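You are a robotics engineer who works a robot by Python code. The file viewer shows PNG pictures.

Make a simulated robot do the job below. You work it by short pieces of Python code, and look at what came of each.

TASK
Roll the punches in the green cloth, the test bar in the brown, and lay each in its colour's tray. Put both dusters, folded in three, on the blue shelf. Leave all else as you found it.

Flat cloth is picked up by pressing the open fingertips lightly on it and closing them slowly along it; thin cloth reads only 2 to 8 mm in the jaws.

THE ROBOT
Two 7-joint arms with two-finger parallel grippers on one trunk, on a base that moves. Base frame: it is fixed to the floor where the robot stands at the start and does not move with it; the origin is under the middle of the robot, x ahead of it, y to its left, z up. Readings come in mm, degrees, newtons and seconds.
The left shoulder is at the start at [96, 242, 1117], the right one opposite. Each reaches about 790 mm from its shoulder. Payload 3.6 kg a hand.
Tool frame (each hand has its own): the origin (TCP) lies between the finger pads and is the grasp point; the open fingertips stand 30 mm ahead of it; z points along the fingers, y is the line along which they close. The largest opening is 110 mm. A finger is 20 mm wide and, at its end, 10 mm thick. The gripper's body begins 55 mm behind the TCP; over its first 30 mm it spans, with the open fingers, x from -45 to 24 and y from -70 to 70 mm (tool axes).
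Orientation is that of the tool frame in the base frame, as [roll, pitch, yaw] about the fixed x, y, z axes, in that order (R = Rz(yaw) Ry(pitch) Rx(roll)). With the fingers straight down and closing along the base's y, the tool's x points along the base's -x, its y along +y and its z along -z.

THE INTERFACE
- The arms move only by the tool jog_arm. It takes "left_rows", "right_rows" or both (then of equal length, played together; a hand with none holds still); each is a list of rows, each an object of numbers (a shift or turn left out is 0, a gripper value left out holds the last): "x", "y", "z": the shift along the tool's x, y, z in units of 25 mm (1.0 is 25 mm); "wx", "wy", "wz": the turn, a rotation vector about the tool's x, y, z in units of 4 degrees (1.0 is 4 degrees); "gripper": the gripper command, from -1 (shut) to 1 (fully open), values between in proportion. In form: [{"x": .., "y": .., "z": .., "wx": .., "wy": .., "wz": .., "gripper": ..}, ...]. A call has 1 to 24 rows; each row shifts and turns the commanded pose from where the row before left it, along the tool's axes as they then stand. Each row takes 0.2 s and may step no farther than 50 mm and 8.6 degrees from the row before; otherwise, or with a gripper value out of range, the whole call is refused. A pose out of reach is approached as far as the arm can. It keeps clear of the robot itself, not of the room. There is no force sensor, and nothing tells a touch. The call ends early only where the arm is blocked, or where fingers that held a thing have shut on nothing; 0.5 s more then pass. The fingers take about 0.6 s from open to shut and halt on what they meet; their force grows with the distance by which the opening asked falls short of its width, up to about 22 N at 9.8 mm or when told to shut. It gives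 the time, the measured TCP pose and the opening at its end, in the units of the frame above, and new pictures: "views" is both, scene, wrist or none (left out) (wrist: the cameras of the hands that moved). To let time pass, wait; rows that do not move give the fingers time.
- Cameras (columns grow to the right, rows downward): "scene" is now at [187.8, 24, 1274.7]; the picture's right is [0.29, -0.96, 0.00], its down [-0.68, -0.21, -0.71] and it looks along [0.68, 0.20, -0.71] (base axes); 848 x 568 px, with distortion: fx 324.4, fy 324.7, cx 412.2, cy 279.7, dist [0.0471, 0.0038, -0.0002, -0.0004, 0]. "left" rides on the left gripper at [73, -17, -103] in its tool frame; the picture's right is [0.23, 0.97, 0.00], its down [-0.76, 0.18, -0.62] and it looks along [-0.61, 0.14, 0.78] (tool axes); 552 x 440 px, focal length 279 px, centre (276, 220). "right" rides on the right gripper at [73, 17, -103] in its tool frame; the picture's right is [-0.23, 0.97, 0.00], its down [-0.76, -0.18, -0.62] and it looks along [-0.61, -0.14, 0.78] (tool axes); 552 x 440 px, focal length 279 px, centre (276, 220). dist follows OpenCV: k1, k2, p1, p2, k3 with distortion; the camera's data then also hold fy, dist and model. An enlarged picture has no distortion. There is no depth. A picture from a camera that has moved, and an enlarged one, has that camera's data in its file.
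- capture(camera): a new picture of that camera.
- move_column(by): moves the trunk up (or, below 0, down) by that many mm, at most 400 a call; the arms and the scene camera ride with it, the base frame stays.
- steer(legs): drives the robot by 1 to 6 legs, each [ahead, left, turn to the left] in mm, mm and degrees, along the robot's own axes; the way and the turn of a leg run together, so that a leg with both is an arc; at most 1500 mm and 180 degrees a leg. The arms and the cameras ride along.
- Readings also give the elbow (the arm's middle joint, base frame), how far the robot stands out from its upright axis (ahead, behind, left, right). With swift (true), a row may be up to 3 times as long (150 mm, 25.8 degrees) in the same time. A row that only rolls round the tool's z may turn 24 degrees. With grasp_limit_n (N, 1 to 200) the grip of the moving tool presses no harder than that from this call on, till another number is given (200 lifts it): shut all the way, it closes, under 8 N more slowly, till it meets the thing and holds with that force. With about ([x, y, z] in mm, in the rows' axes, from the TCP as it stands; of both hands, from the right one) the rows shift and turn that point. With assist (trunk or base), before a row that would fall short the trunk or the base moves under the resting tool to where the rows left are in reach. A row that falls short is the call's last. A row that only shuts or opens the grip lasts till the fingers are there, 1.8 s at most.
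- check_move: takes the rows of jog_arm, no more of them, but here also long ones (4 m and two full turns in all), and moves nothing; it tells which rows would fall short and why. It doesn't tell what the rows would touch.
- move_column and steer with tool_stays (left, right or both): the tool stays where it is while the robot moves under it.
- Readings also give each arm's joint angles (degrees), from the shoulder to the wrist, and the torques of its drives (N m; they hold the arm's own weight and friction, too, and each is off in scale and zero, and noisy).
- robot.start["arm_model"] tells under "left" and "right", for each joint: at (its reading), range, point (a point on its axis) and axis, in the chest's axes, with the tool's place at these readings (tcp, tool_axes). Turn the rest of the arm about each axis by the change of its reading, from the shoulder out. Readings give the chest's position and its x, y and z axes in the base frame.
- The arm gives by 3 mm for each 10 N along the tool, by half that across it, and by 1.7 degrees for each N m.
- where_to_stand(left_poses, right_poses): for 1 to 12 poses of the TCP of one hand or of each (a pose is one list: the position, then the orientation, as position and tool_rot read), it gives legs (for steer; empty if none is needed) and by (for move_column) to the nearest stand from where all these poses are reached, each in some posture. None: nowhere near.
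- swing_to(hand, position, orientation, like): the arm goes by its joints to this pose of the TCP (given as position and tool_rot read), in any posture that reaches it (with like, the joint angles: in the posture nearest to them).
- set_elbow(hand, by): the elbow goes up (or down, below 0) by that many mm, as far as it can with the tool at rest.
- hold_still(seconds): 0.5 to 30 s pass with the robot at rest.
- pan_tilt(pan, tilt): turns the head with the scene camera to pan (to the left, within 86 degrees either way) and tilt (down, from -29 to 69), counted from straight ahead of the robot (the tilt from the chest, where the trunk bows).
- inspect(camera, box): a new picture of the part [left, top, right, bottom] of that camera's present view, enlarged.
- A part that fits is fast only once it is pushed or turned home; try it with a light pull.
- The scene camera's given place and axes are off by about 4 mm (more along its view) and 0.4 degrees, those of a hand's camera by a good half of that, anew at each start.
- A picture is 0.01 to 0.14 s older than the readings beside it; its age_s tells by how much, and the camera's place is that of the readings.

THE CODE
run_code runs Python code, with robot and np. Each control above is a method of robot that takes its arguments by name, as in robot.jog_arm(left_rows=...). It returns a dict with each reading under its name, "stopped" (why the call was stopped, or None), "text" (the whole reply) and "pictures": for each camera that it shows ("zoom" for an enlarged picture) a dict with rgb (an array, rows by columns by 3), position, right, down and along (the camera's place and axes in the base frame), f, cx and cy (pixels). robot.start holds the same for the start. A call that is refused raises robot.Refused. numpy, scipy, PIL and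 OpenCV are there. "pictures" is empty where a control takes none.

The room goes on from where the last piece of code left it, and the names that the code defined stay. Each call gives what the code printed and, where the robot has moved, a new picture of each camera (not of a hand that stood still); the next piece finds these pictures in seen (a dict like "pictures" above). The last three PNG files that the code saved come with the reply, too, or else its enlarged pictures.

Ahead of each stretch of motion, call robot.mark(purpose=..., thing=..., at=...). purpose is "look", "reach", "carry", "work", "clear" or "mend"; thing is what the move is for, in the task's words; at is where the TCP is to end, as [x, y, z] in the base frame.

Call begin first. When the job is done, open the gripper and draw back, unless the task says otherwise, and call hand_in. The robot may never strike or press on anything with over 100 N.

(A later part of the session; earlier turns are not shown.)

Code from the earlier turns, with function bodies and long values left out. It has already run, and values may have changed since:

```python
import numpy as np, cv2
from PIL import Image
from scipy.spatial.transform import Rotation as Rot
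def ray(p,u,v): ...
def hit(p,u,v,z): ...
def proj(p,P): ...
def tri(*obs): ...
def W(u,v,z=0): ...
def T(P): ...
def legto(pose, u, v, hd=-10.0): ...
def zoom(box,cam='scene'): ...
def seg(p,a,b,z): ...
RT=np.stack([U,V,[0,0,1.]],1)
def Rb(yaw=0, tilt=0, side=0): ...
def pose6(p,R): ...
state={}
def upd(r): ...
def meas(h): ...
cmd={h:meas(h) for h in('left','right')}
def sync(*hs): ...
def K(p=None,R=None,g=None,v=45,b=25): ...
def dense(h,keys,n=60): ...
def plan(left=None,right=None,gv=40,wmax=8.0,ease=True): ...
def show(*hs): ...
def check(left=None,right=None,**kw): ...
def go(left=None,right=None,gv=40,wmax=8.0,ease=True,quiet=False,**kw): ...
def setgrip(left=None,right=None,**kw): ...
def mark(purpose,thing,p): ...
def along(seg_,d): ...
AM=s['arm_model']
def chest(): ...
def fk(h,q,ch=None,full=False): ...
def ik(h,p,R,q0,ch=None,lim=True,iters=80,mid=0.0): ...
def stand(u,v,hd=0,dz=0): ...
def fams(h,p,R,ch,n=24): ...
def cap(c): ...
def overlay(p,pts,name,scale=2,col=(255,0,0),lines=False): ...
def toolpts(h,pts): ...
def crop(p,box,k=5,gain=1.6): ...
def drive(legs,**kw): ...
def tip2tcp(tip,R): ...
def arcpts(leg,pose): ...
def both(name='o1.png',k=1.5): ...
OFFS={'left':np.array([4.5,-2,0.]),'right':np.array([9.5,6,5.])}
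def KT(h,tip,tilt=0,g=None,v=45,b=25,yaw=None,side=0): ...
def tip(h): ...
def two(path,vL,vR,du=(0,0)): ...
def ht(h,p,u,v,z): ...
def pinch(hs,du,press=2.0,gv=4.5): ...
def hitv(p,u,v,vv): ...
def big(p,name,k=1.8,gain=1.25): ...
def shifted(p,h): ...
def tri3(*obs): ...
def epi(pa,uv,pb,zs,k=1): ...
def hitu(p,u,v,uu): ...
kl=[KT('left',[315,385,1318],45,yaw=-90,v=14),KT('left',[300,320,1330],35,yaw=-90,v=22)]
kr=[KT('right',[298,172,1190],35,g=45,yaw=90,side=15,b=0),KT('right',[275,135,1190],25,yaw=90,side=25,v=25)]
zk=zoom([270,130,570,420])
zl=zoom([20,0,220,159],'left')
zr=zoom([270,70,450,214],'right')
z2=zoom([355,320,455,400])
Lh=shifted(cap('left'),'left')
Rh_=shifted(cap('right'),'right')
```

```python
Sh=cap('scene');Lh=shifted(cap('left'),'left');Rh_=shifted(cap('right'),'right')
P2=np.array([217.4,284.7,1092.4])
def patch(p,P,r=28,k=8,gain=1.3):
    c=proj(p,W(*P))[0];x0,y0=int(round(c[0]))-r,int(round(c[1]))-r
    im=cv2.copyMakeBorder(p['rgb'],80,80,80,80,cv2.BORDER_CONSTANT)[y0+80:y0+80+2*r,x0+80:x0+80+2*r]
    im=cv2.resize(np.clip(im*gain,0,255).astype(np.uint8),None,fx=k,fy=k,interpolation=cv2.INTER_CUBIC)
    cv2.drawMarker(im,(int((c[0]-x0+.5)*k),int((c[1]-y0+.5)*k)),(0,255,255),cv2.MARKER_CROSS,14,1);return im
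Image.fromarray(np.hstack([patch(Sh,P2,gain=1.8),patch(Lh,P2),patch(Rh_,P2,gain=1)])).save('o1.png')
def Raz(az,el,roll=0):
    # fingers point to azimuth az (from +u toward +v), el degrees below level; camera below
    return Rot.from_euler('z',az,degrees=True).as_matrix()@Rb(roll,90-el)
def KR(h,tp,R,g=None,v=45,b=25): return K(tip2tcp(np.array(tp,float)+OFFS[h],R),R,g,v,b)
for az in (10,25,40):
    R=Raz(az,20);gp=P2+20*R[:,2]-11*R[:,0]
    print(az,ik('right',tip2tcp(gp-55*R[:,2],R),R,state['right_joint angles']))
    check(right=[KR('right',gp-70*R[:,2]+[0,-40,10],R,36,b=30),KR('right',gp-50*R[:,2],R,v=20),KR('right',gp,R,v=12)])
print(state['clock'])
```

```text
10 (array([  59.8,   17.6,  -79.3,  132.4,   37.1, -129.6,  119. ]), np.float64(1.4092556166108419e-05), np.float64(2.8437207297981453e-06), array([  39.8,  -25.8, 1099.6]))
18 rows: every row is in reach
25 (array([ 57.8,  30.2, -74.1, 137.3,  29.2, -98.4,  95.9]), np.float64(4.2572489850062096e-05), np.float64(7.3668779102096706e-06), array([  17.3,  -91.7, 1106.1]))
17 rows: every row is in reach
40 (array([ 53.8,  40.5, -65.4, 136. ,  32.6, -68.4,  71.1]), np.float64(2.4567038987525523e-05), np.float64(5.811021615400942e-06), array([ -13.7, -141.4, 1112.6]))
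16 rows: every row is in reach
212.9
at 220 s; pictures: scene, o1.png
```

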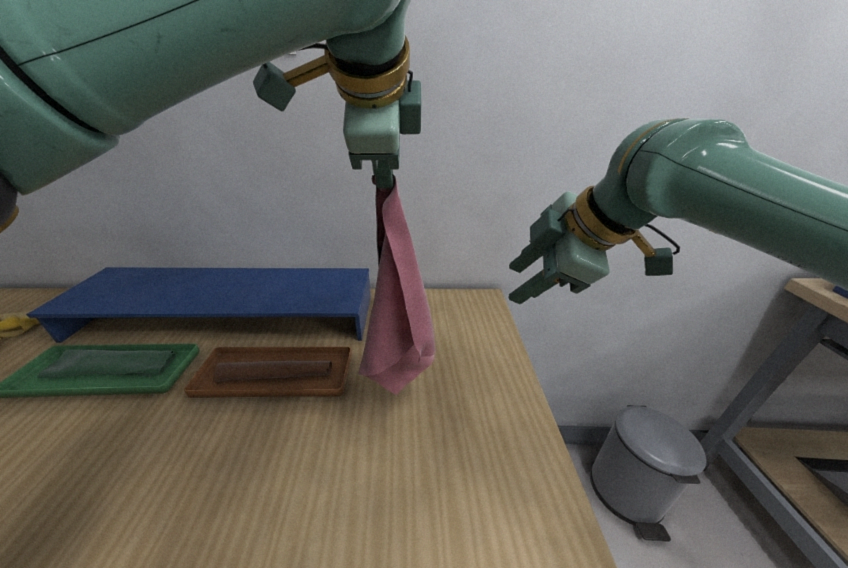

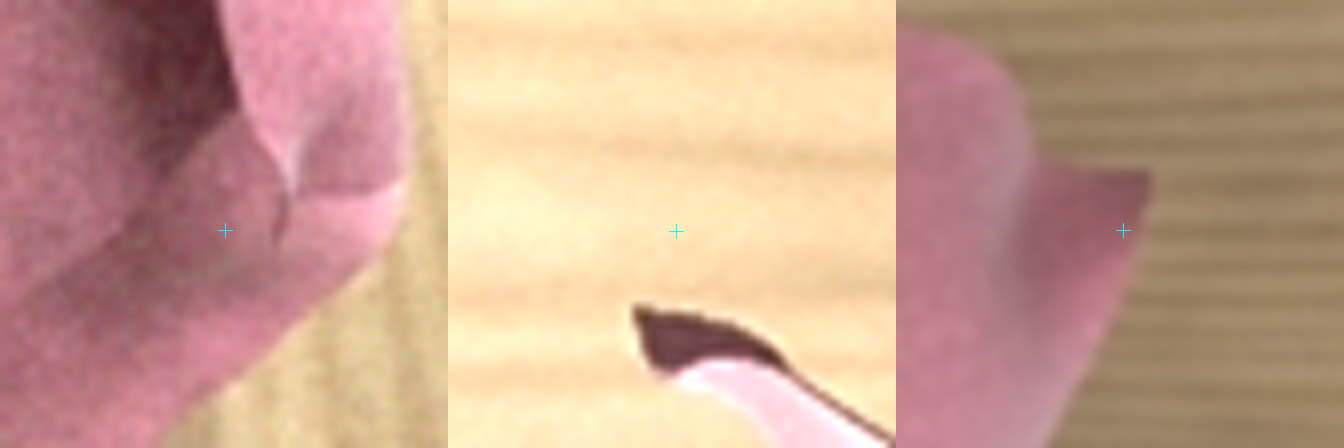

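```python
P2=np.array([215,279,1092.])
Rg=Raz(18,20);gp=P2+20*Rg[:,2]-11*Rg[:,0]
mark('reach','the second corner of the pink duster',tip2tcp(gp+OFFS['right'],Rg))
go(right=[KR('right',gp-80*Rg[:,2]+[0,-45,10],Rg,48,b=30),KR('right',gp-48*Rg[:,2],Rg,v=20)])
def three(P,name='o1.png',r=40,k=6):
    global Sh,Lh,Rh_
    Sh=cap('scene');Lh=shifted(cap('left'),'left');Rh_=shifted(cap('right'),'right')
    Image.fromarray(np.hstack([patch(Sh,P,r,k,gain=1.8),patch(Lh,P,r,k),patch(Rh_,P,r,k,gain=1.1)])).save(name)
    return [np.round(proj(p,W(*P))[0]) for p in(Sh,Lh,Rh_)]
print(three(P2))
```

```text
14 rows
right at [ 166.8  202.1 1159.7] off [ -9.4 -67.2  32.5] rot err 8.3 w 48.4 q [68.2, 41.3, -72.6, 144.0, 44.9, -100.9, 96.4] elb [  16.2 -144.1 1166. ]
[array([415., 362.]), array([50., 87.]), array([352.,  81.])]
at 223 s; pictures: scene, right, o1.png
```

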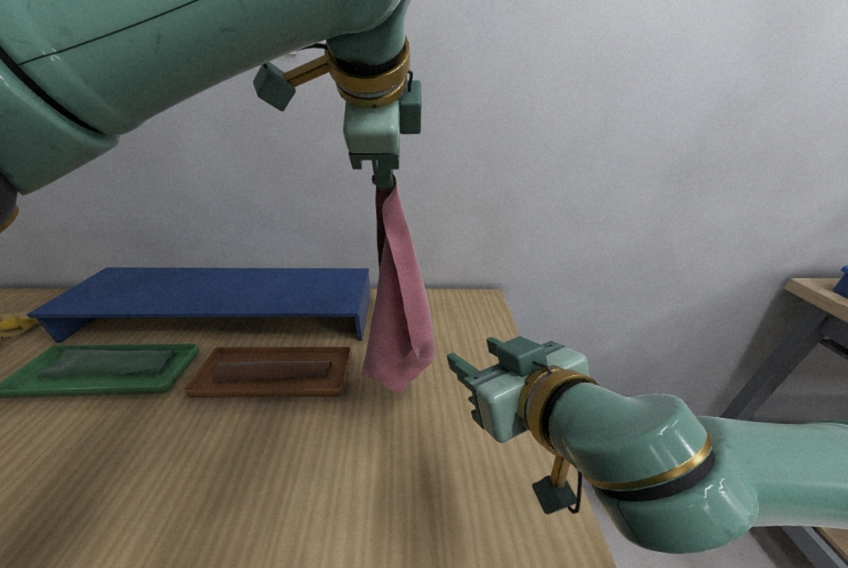

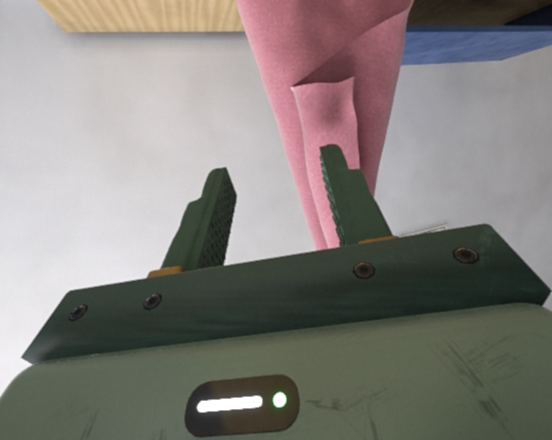

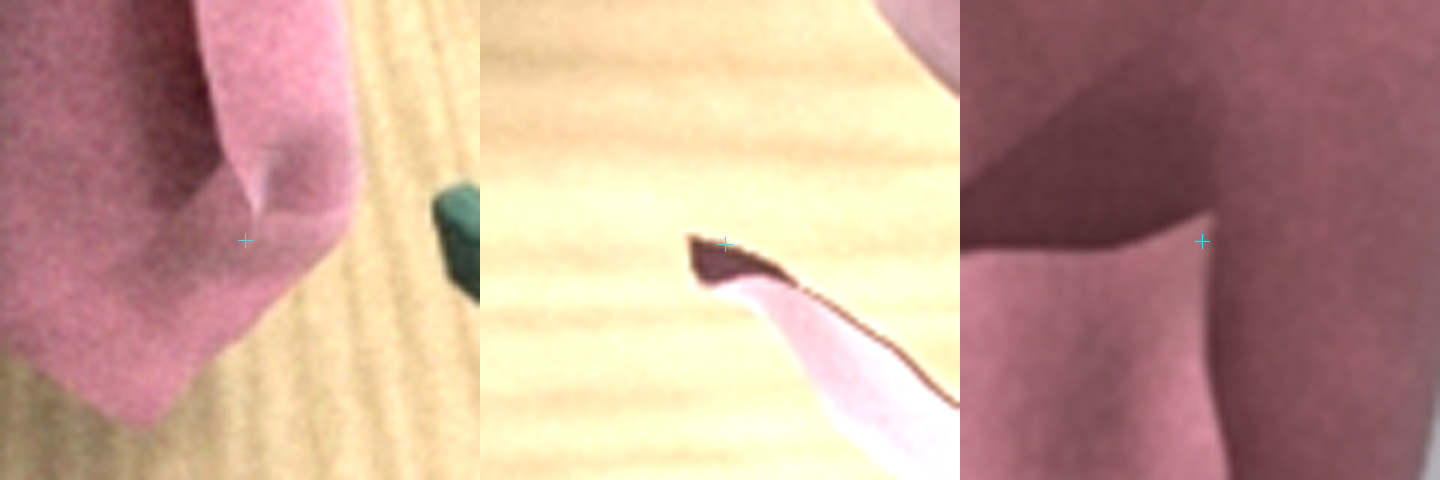

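```python
sync('right')
def px(c,x,y,r=40,k=6): return (c[0]-r+x/k-.5,c[1]-r+y/k-.5)
cs=three(P2)
P2,e=tri3((Lh,*px(cs[1],690-480,235)),(Rh_,*px(cs[2],1215-960,210)),(Sh,*px(cs[0],253,240)));print(P2,e)
for az,el in((18,20),(25,25),(30,30),(35,30)):
    R=Raz(az,el);gp=P2+20*R[:,2]-11*R[:,0]
    print(az,el,[ik('right',tip2tcp(gp-d*R[:,2]+OFFS['right'],R),R,state['right_joint angles'],lim=False)[0] for d in(40,0)])
    check(right=[KR('right',gp-40*R[:,2],R,v=20,b=10),KR('right',gp,R,v=12)])
```

```text
[ 212.4  278.5 1091. ] [2.  1.6 3.1]
18 20 [array([  62.3,   24.6,  -78.6,  132.1,   31.6, -108.6,  106.7]), array([ 63.2,  23.4, -78.8, 123.6,  27.5, -98.9, 102.8])]
9 rows: every row is in reach
25 25 [array([ 65.9,  29.2, -76.1, 132.6,  39.5, -98.3,  98.3]), array([ 66.1,  26.7, -77.2, 123.9,  35.2, -90. ,  94.4])]
9 rows: every row is in reach
30 30 [array([ 69.6,  31.5, -74.5, 131.3,  48.6, -92.1,  91.3]), array([ 69.2,  28.4, -76.4, 122.8,  43.9, -85. ,  87.5])]
8 rows: every row is in reach
35 30 [array([ 70.8,  34.9, -75. , 130.9,  48.7, -82.7,  84.2]), array([ 70.3,  30.9, -77. , 122.5,  44.5, -76.9,  81.1])]
8 rows: every row is in reach
at 223 s; pictures: scene, o1.png
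```

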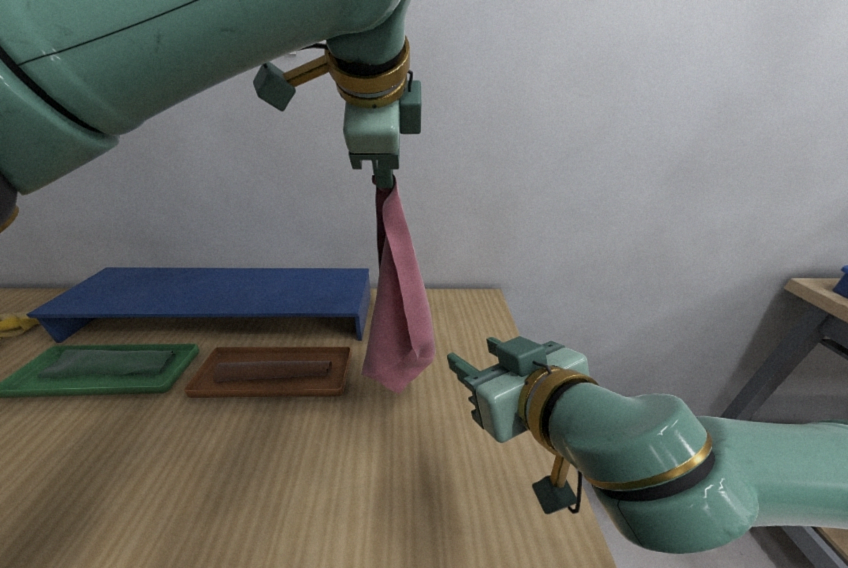

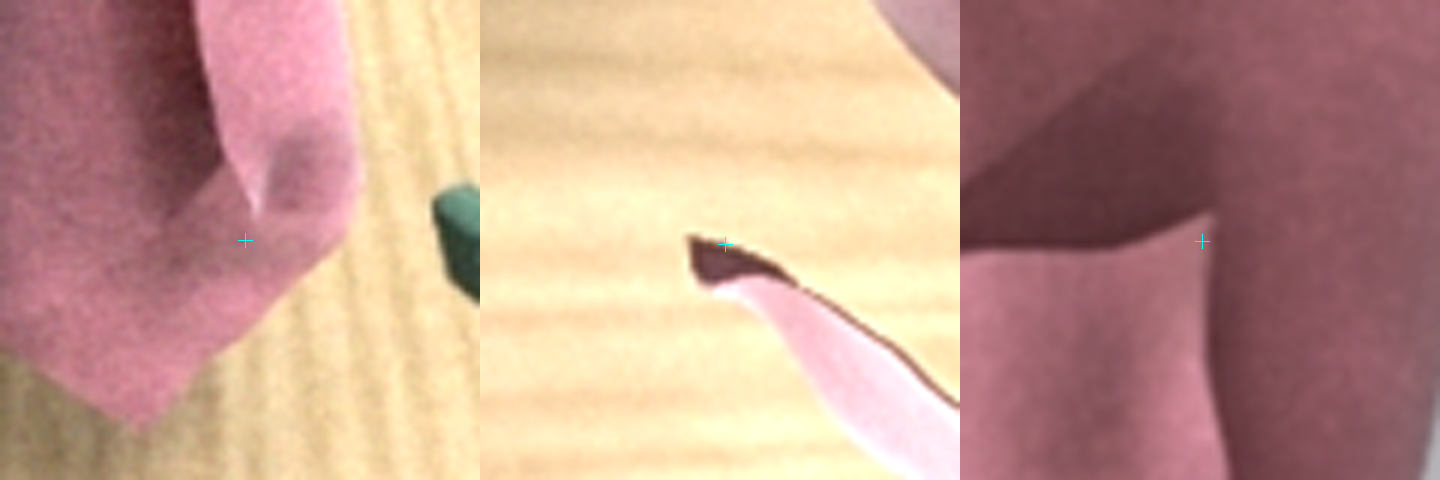

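```python
show()
print(P2)
three(P2)
```

```text
[ 212.4  278.5 1091. ]
at 223 s; pictures: o1.png
```

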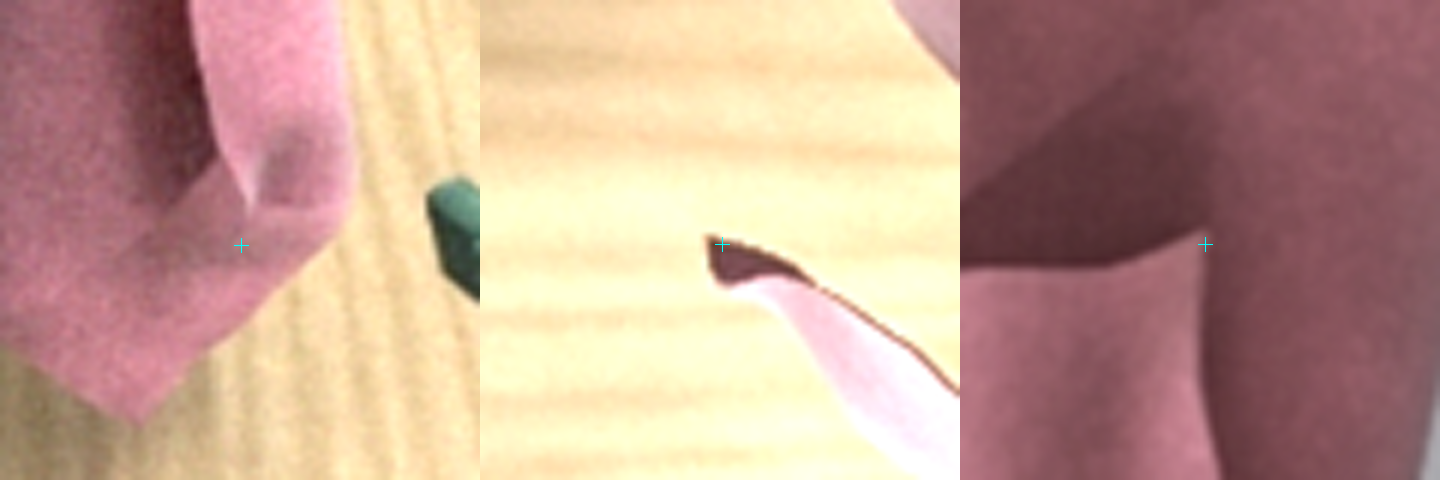

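```python
Image.fromarray(Sh['rgb']).resize((1272,852)).save('a.png')
Image.fromarray(np.hstack([Lh['rgb'],Rh_['rgb']])).save('b.png')
show('left','right')
print(state.keys())
```

```text
left at [ 284.9  317.7 1355.8] off [-2.4 -0.3  1.2] rot err 0.5 w 2.5 q [117.8, 12.2, -77.0, 78.3, 117.0, -119.9, 14.6] elb [  67.1  563.4 1399.2]
right at [ 166.8  202.1 1159.7] off [0. 0. 0.] rot err 0.0 w 48.4 q [68.2, 41.3, -72.6, 144.0, 44.9, -100.9, 96.4] elb [  16.2 -144.1 1166. ]
dict_keys(['stopped', 'clock', 'left_position', 'left_tool_rot', 'left_gripper_width', 'left_joint angles', 'left_joint torques', 'left_elbow', 'right_position', 'right_tool_rot', 'right_gripper_width', 'right_joint angles', 'right_joint torques', 'right_elbow', 'trunk travel left (down, up)', 'robot x, y, heading', 'stands out', 'chest position', 'chest axes', 'head pan, tilt', "right joints allow a turn about the tool's z of", "left joints allow a turn about the tool's z of", 'right hand out of reach, approached as far as the arm can'])
at 223 s; pictures: a.png, b.png
```

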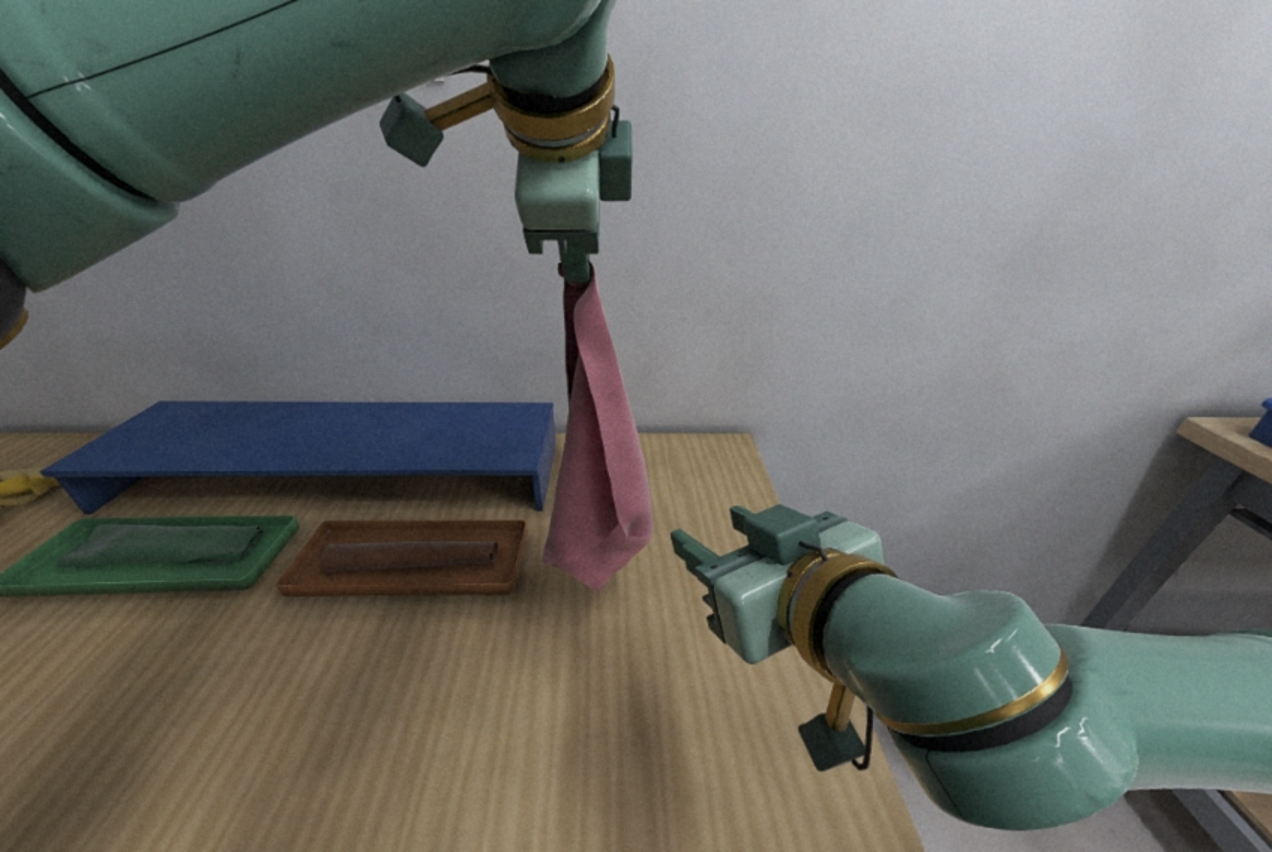

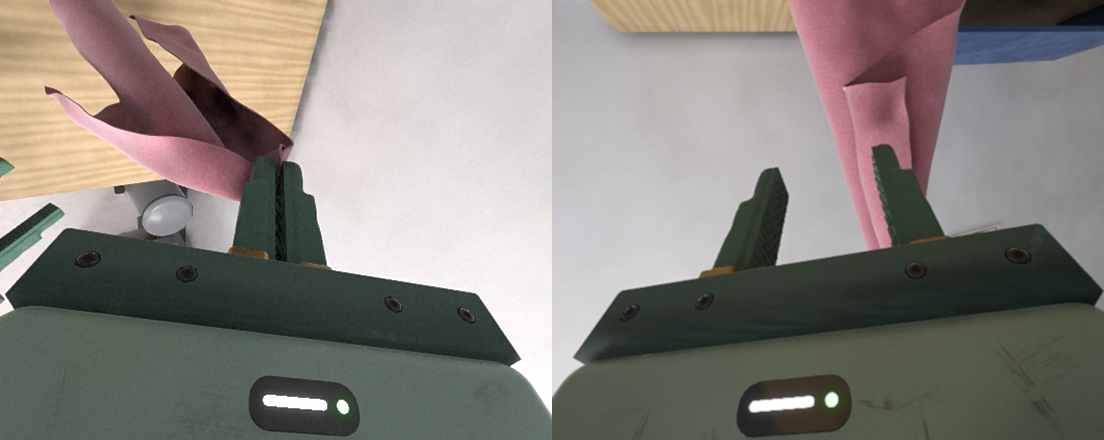

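```python
R=Raz(25,25)
gp=P2+20*R[:,2]-11*R[:,0]
print(gp,R)
path=[KR('right',gp-40*R[:,2],R,v=20,b=10),KR('right',gp,R,v=12)]
check(None,path)
mark('reach','pink duster',list(gp-30*R[:,2]))
go(None,path)
three(P2)
```

```text
[ 233.1  288.2 1092.5] [[-0.4 -0.4  0.8]
 [-0.2  0.9  0.4]
 [-0.9  0.  -0.4]]
9 rows: every row is in reach
9 rows
right at [ 218.3  283.9 1109.4] off [ 0.4  1.2 -0.8] rot err 0.5 w 48.4 q [66.6, 26.5, -78.3, 123.7, 34.8, -90.6, 95.7] elb [  46.2  -71.9 1140. ]
at 225 s; pictures: scene, right, o1.png
```

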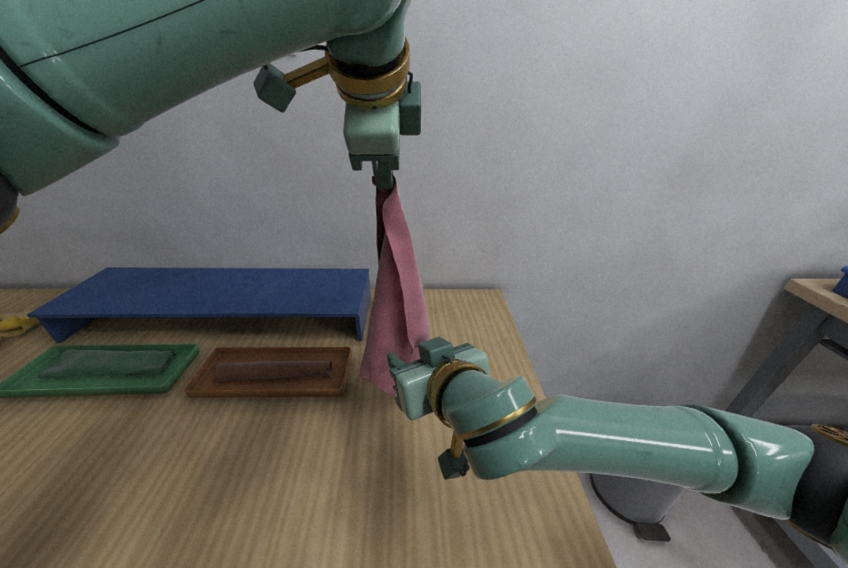

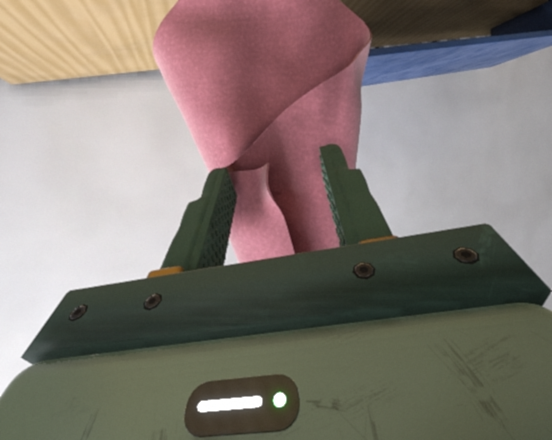

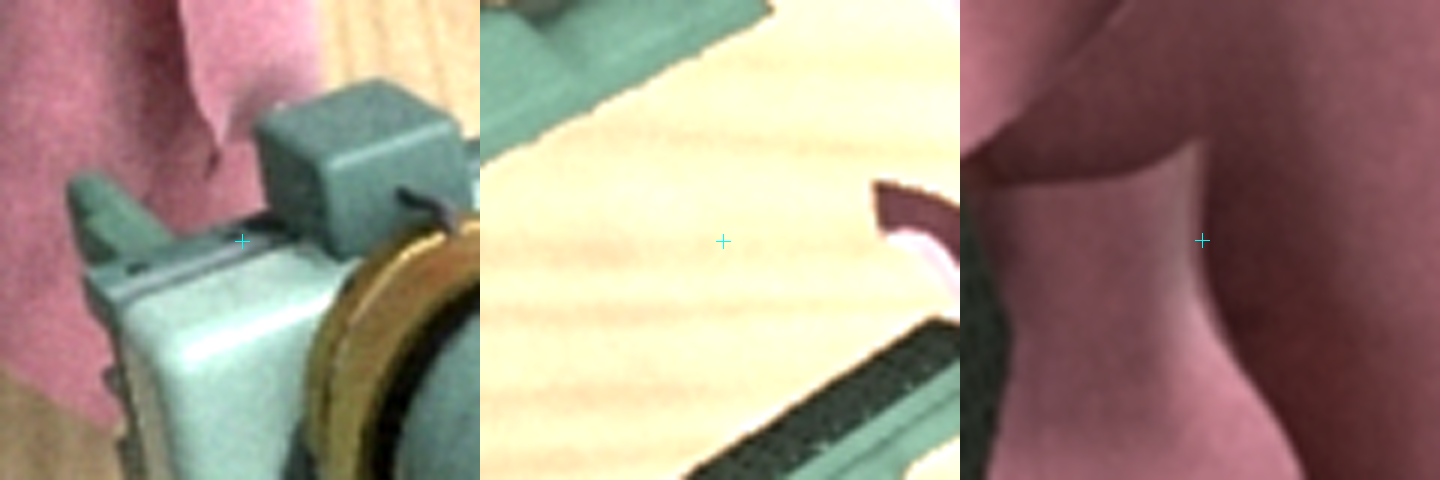

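```python
cs=[proj(p,W(*P2))[0] for p in (Sh,Lh,Rh_)]
def unp(c,x,y,r=40,k=6): return (int(round(c[0]))-r+x/k-.5,int(round(c[1]))-r+y/k-.5)
o=[(Sh,*unp(cs[0],208,176)),(Lh,*unp(cs[1],875-480,181)),(Rh_,*unp(cs[2],1204-960,138))]
print(tri3(*o)); print(tri3(o[1],o[2]))
big(Lh,'a.png',2.2,1.0)
print(tip('right'))
```

```text
(array([ 236. ,  287.3, 1085.8]), array([2.6, 1.8, 1.8]))
(array([ 234.3,  286.8, 1084.1]), array([0.2, 0.2]))
[ 233.6  289.1 1091.8]
at 225 s; pictures: a.png
```

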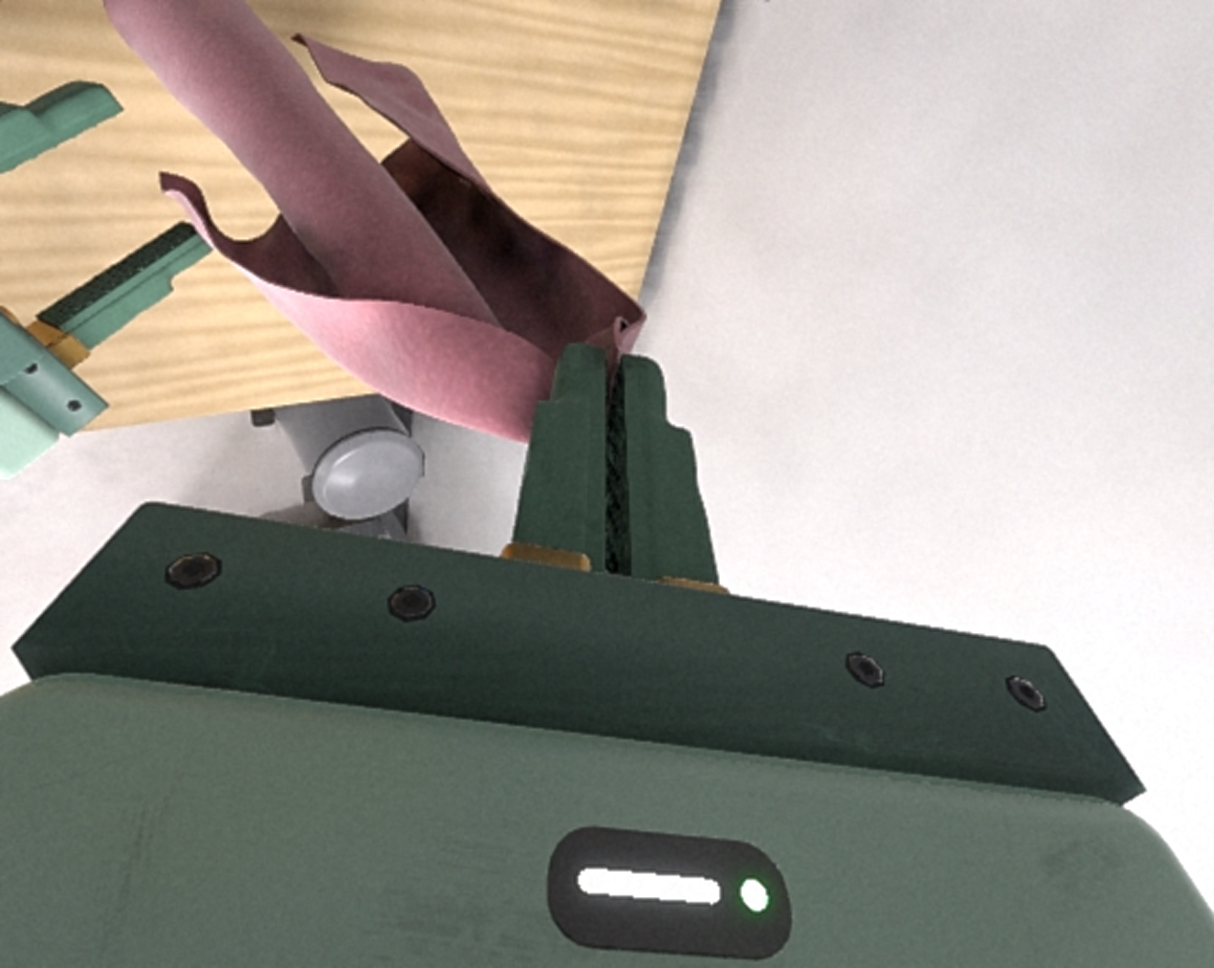

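```python
def curve3(pa,A,pb,B):
    B=np.array(B,float);t=np.linspace(0,len(B)-1,300);Bd=np.stack([np.interp(t,range(len(B)),B[:,i]) for i in (0,1)],1)
    for a in A:
        best=min(((tri((pa,*a),(pb,*b))) for b in Bd),key=lambda r:r[1][0])
        print(a,T(best[0]),np.round(best[1],1))
Lup=np.array([(163,175),(163,188),(185,212),(215,248),(270,280),(330,298),(420,305),(500,330),(550,360)])/2.2
curve3(Rh_,[(268,163),(268,175),(268,190),(275,205),(285,222),(291,240),(295,254)],Lh,Lup)
print()
Llo=np.array([(163,175),(185,178),(202,192),(212,222),(232,238),(255,240),(275,228),(282,213)])/2.2
curve3(Rh_,[(268,163),(260,167),(250,169),(240,169),(234,169)],Lh,Llo)
big(Rh_,'a.png',2.2,1.2)
```

```text
(268, 163) [ 235.1  286.2 1084.6] [1. 1.]
(268, 175) [ 234.7  285.7 1090.4] [0. 0.]
(268, 190) [ 233.7  283.6 1098.1] [0. 0.]
(275, 205) [ 233.6  285.7 1107. ] [0.1 0.1]
(285, 222) [ 232.8  289.1 1117.5] [0. 0.]
(291, 240) [ 233.3  290.7 1128.7] [0. 0.]
(295, 254) [ 233.9  291.6 1137.7] [0.1 0.1]

(268, 163) [ 235.1  286.2 1084.6] [1. 1.]
(260, 167) [ 243.5  284.7 1085.7] [0. 0.]
(250, 169) [ 248.3  279.9 1085.7] [0. 0.]
(240, 169) [ 249.9  274.5 1084.6] [0.1 0.1]
(234, 169) [ 250.4  271.3 1083.8] [0. 0.]
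at 225 s; pictures: a.png
```

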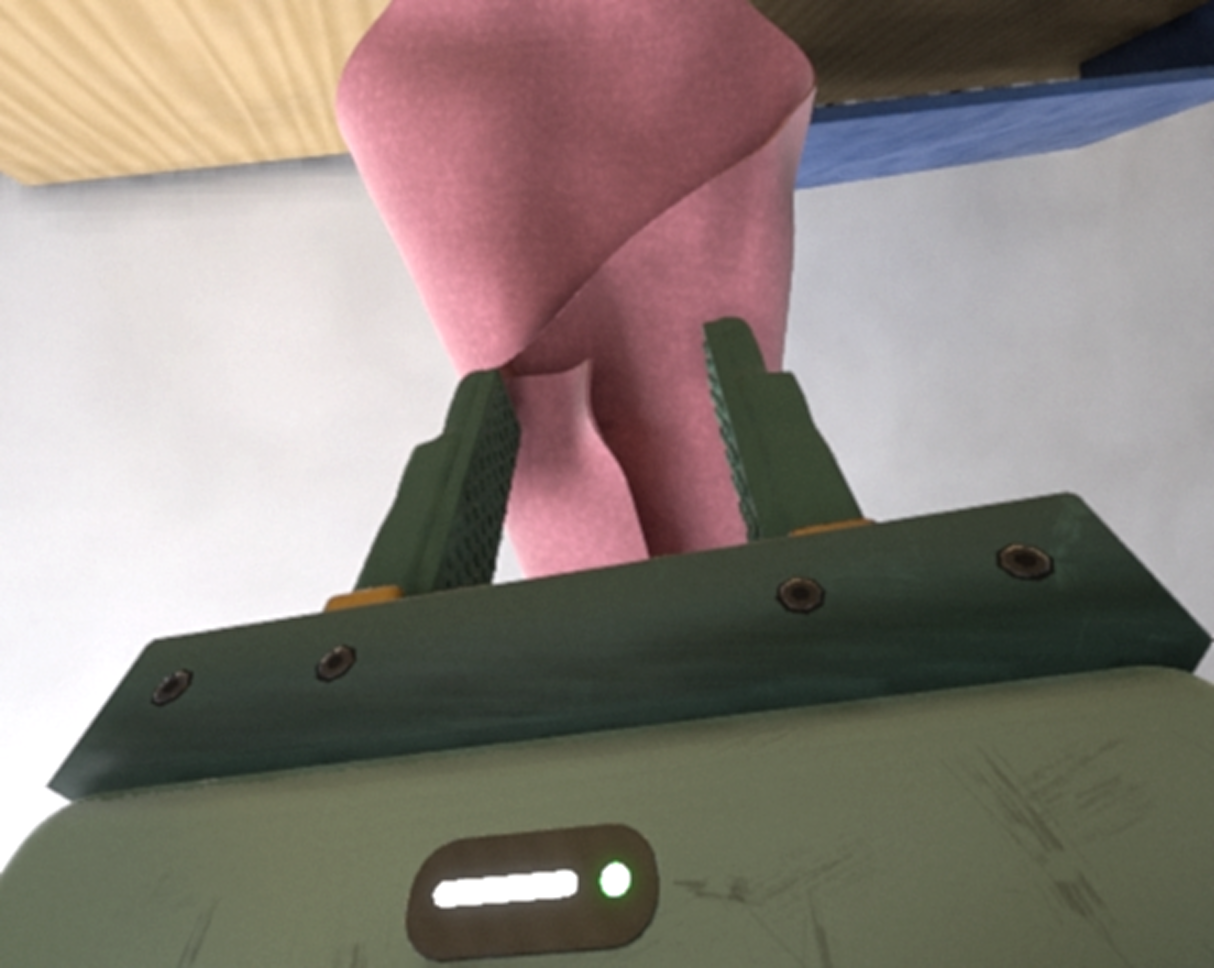

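```python
for az in (5,0,-8):
    R=Raz(az,25)
    check(None,[KR('right',[234,265,1093],R,g=64,v=12)])
```

```text
4 rows: every row is in reach
5 rows: every row is in reach
6 rows: every row is in reach
at 225 s; pictures: scene
```

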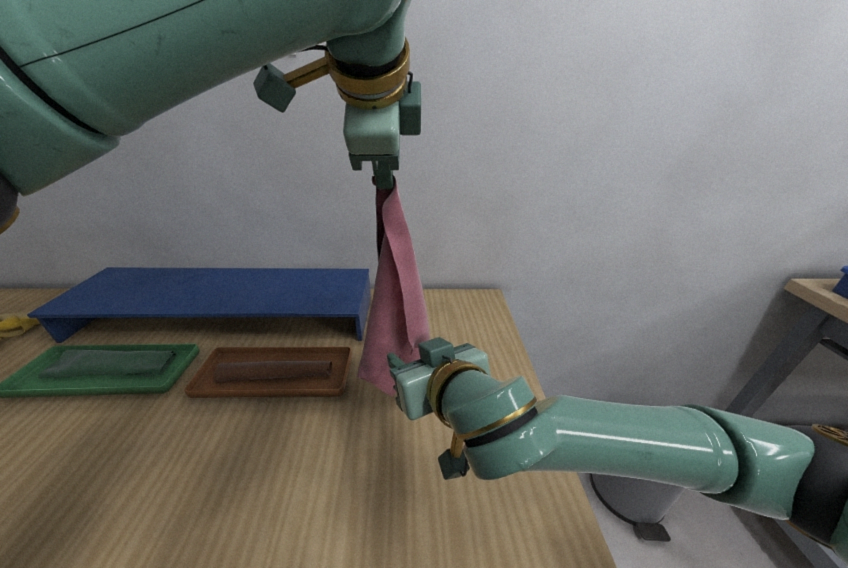

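```python
R=Raz(-8,25)
mark('reach','pink duster',[208,272,1106])
go(None,[KR('right',[235,267,1094],R,g=66,v=12)])
three(P2)
```

```text
6 rows
right at [ 218.2  277.1 1111.1] off [ 0.6  0.4 -0.6] rot err 0.5 w 64.4 q [52.5, 5.0, -67.2, 113.3, 36.5, -139.8, 119.9] elb [  25.2   41.2 1070. ]
at 227 s; pictures: scene, right, o1.png
```

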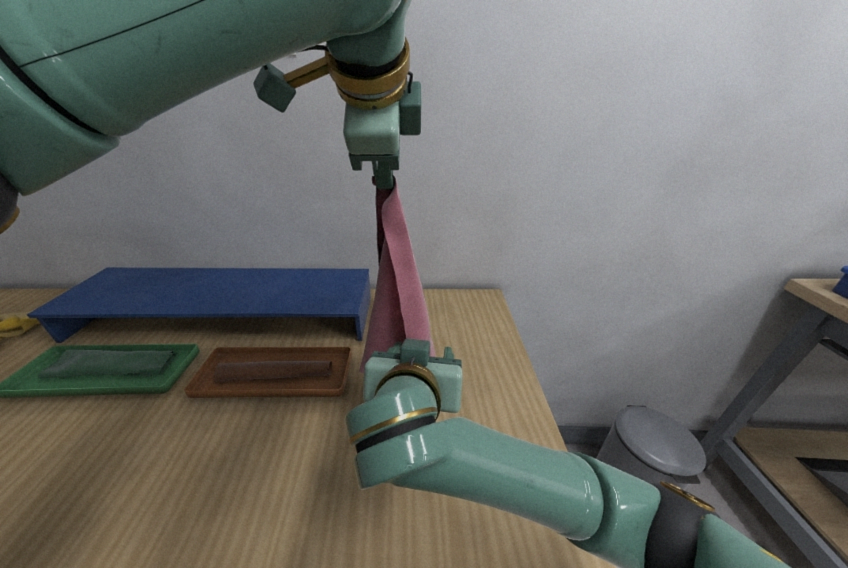

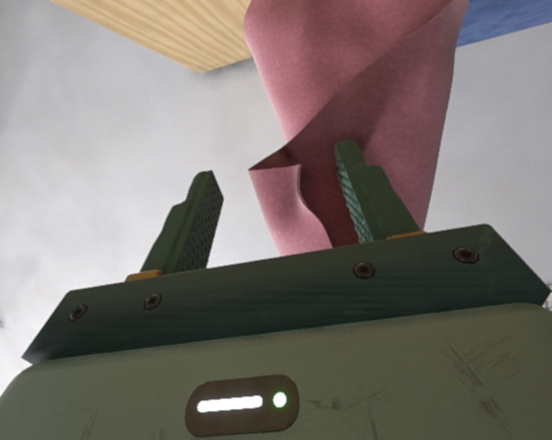

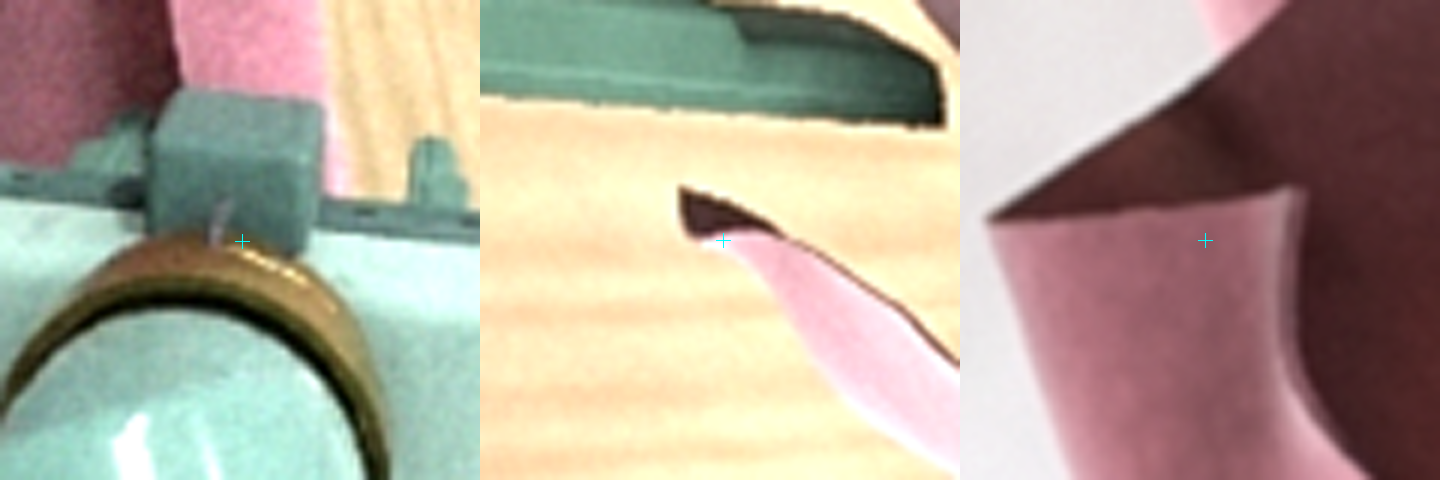

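```python
cs=[proj(p,W(*P2))[0] for p in (Sh,Lh,Rh_)]
o=[(Lh,*unp(cs[1],681-480,186)),(Rh_,*unp(cs[2],1305-960,188))]
X,e=tri3(*o);print(X,e)
p,R=meas('right');print('in tool (from tips)',R.T@(X-tip('right')))
big(Lh,'a.png',2.2,1.0)
```

```text
[ 209.2  286.4 1088.8] [0.8 0.8]
in tool (from tips) [ 16.3  15.2 -24.1]
at 227 s; pictures: a.png
```

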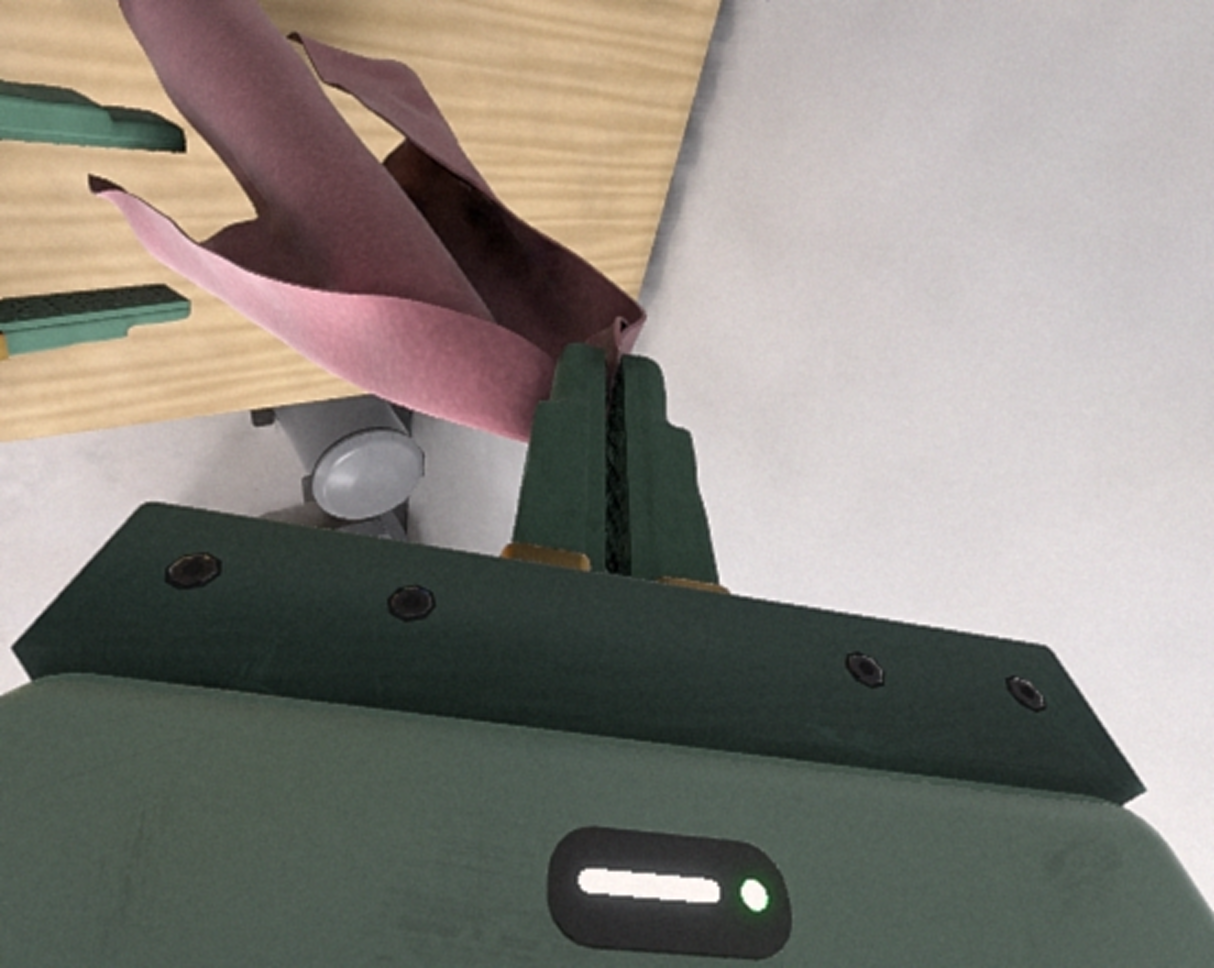

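```python
mark('reach','pink duster',[209,276,1108])
c=cmd['right'][0]
go(None,[K(c+[0,4,2],None,0,v=10)],gv=16,ease=False)
setgrip(right=0)
three(P2)
big(Lh,'a.png',2.2,1.0)
```

```text
5 rows
right at [ 217.5  282.2 1113.3] off [-0.1  1.4 -0.4] rot err 0.3 w 8.4 q [52.6, 4.1, -67.3, 112.8, 35.8, -139.9, 119.8] elb [  25.4   46.2 1070.1]
right width 8.4 None
at 234 s; pictures: scene, right, o1.png, a.png
```

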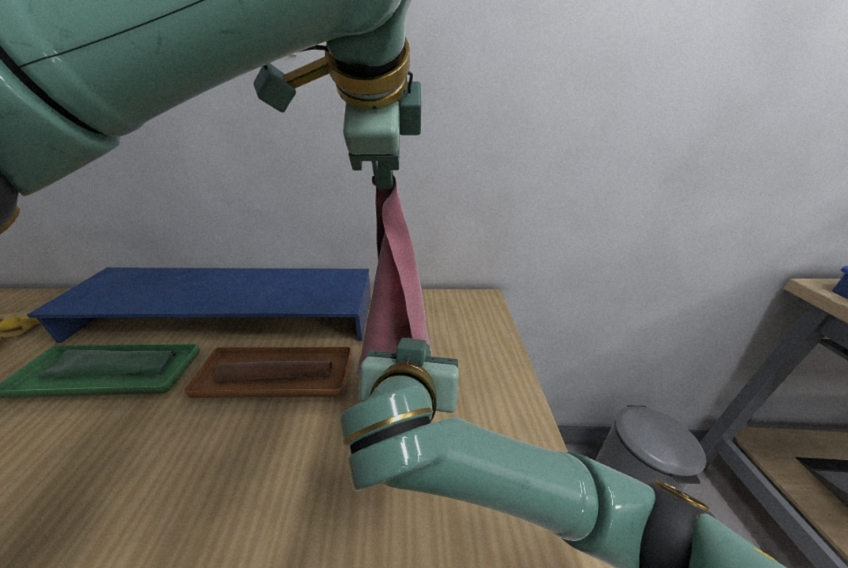

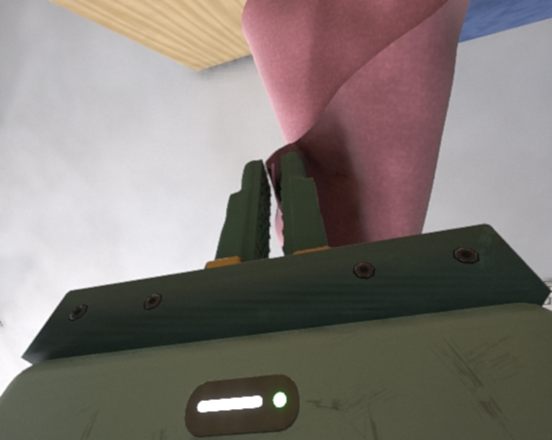

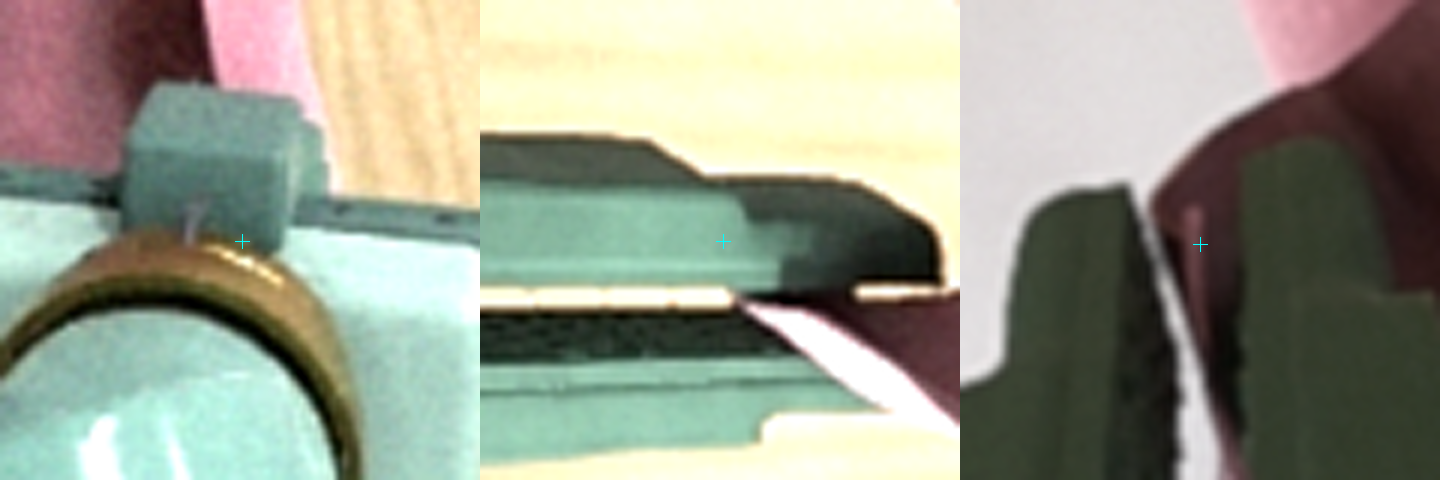

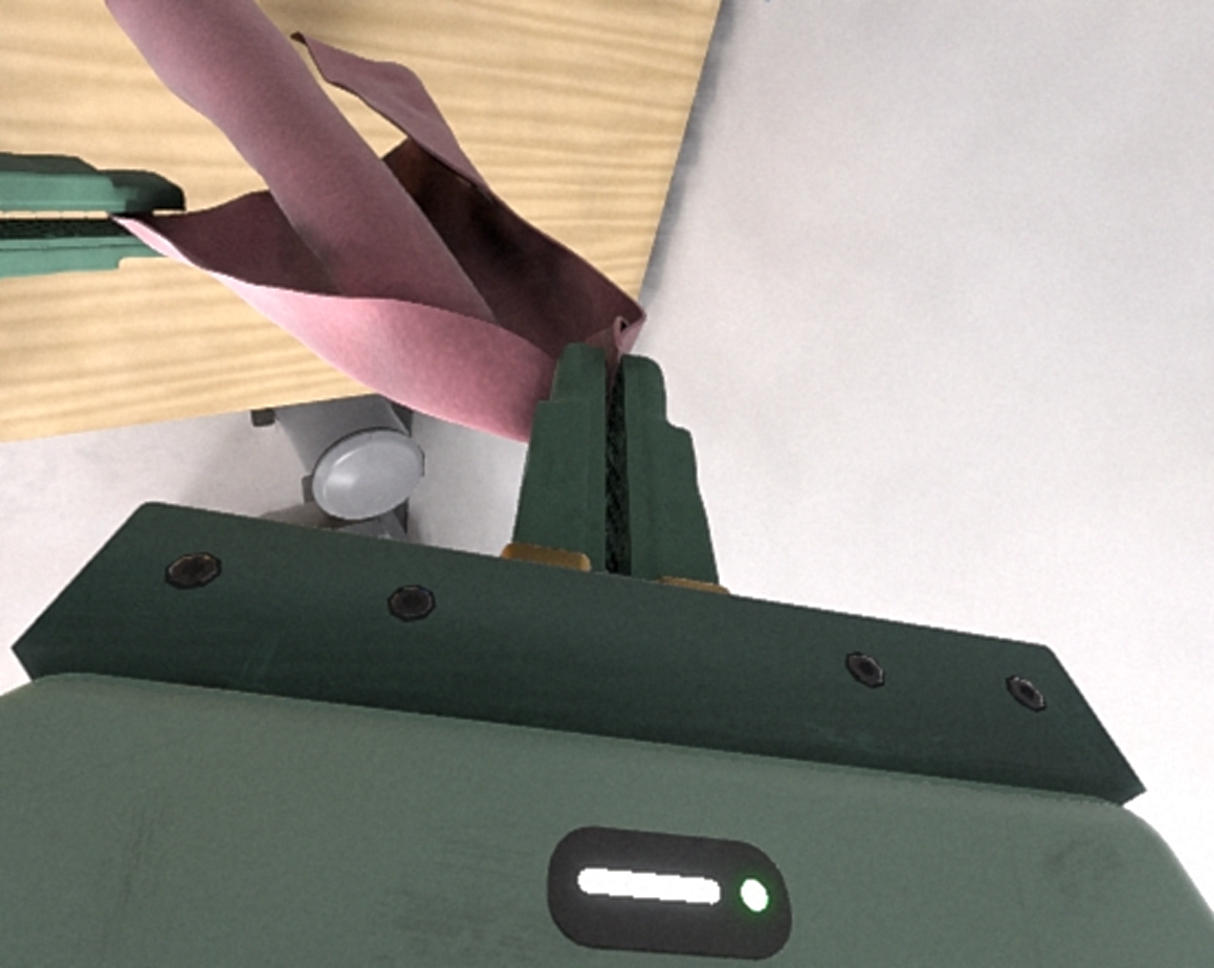

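```python
print(AM['right']['range'],AM['left']['range'])
print(tip('left'),tip('right'),np.linalg.norm(tip('left')-tip('right')))
Lp=[KT('left',[330,400,1325],55,v=35)]
Rp=[KT('right',[330,162,1335],55,v=35,side=-8)]
check(Lp,Rp)
def standz(u,v,dz):
    bow=12.3-dz/150*7.5;b=np.radians(bow)
    return np.array([u+365*np.sin(b),v,1121.3+dz]),Rot.from_euler('y',bow,degrees=True).as_matrix()
print(standz(-265,284,150),chest())
qL=state['left_joint angles']
for dz in (0,40,80,120,150):
    ch=standz(-222,600,dz);out=[]
    for (z,t) in ((1290,90),(1290,80),(1110,80),(1070,75),(970,60)):
        best=0
        for u in range(500,760,5):
            R=Rb(-91,t);q,e,a,el=ik('left',tip2tcp(np.array([u,722,z])+OFFS['left'],R),R,[90,10,-80,50,90,-90,0],ch)
            if e<1 and a<.5 and q[3]>18: best=u
        out.append(best)
    print(dz,out)
```

```text
[[-66.0, 170.0], [-23.0, 147.0], [-147.0, 147.0], [2.0, 144.0], [-164.0, 164.0], [-164.0, 164.0], [-172.0, 172.0]] [[-66.0, 170.0], [-23.0, 147.0], [-147.0, 147.0], [2.0, 144.0], [-164.0, 164.0], [-164.0, 164.0], [-172.0, 172.0]]
[ 297.8  320.1 1331.2] [ 234.9  272.3 1095.7] 248.48452057402935
14 rows: every row is in reach
(array([-234.5,  284. , 1271.3]), array([[ 1. ,  0. ,  0.1],
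       [ 0. ,  1. ,  0. ],
       [-0.1,  0. ,  1. ]])) (array([-234.9,  282.3, 1272.9]), array([[ 1. , -0. ,  0.1],
       [ 0. ,  1. ,  0. ],
       [-0.1,  0. ,  1. ]]))
0 [650, 635, 675, 670, 645]
40 [650, 635, 660, 655, 630]
80 [645, 635, 645, 640, 610]
120 [635, 630, 630, 620, 590]
150 [630, 625, 615, 605, 570]
at 234 s; pictures: scene
```

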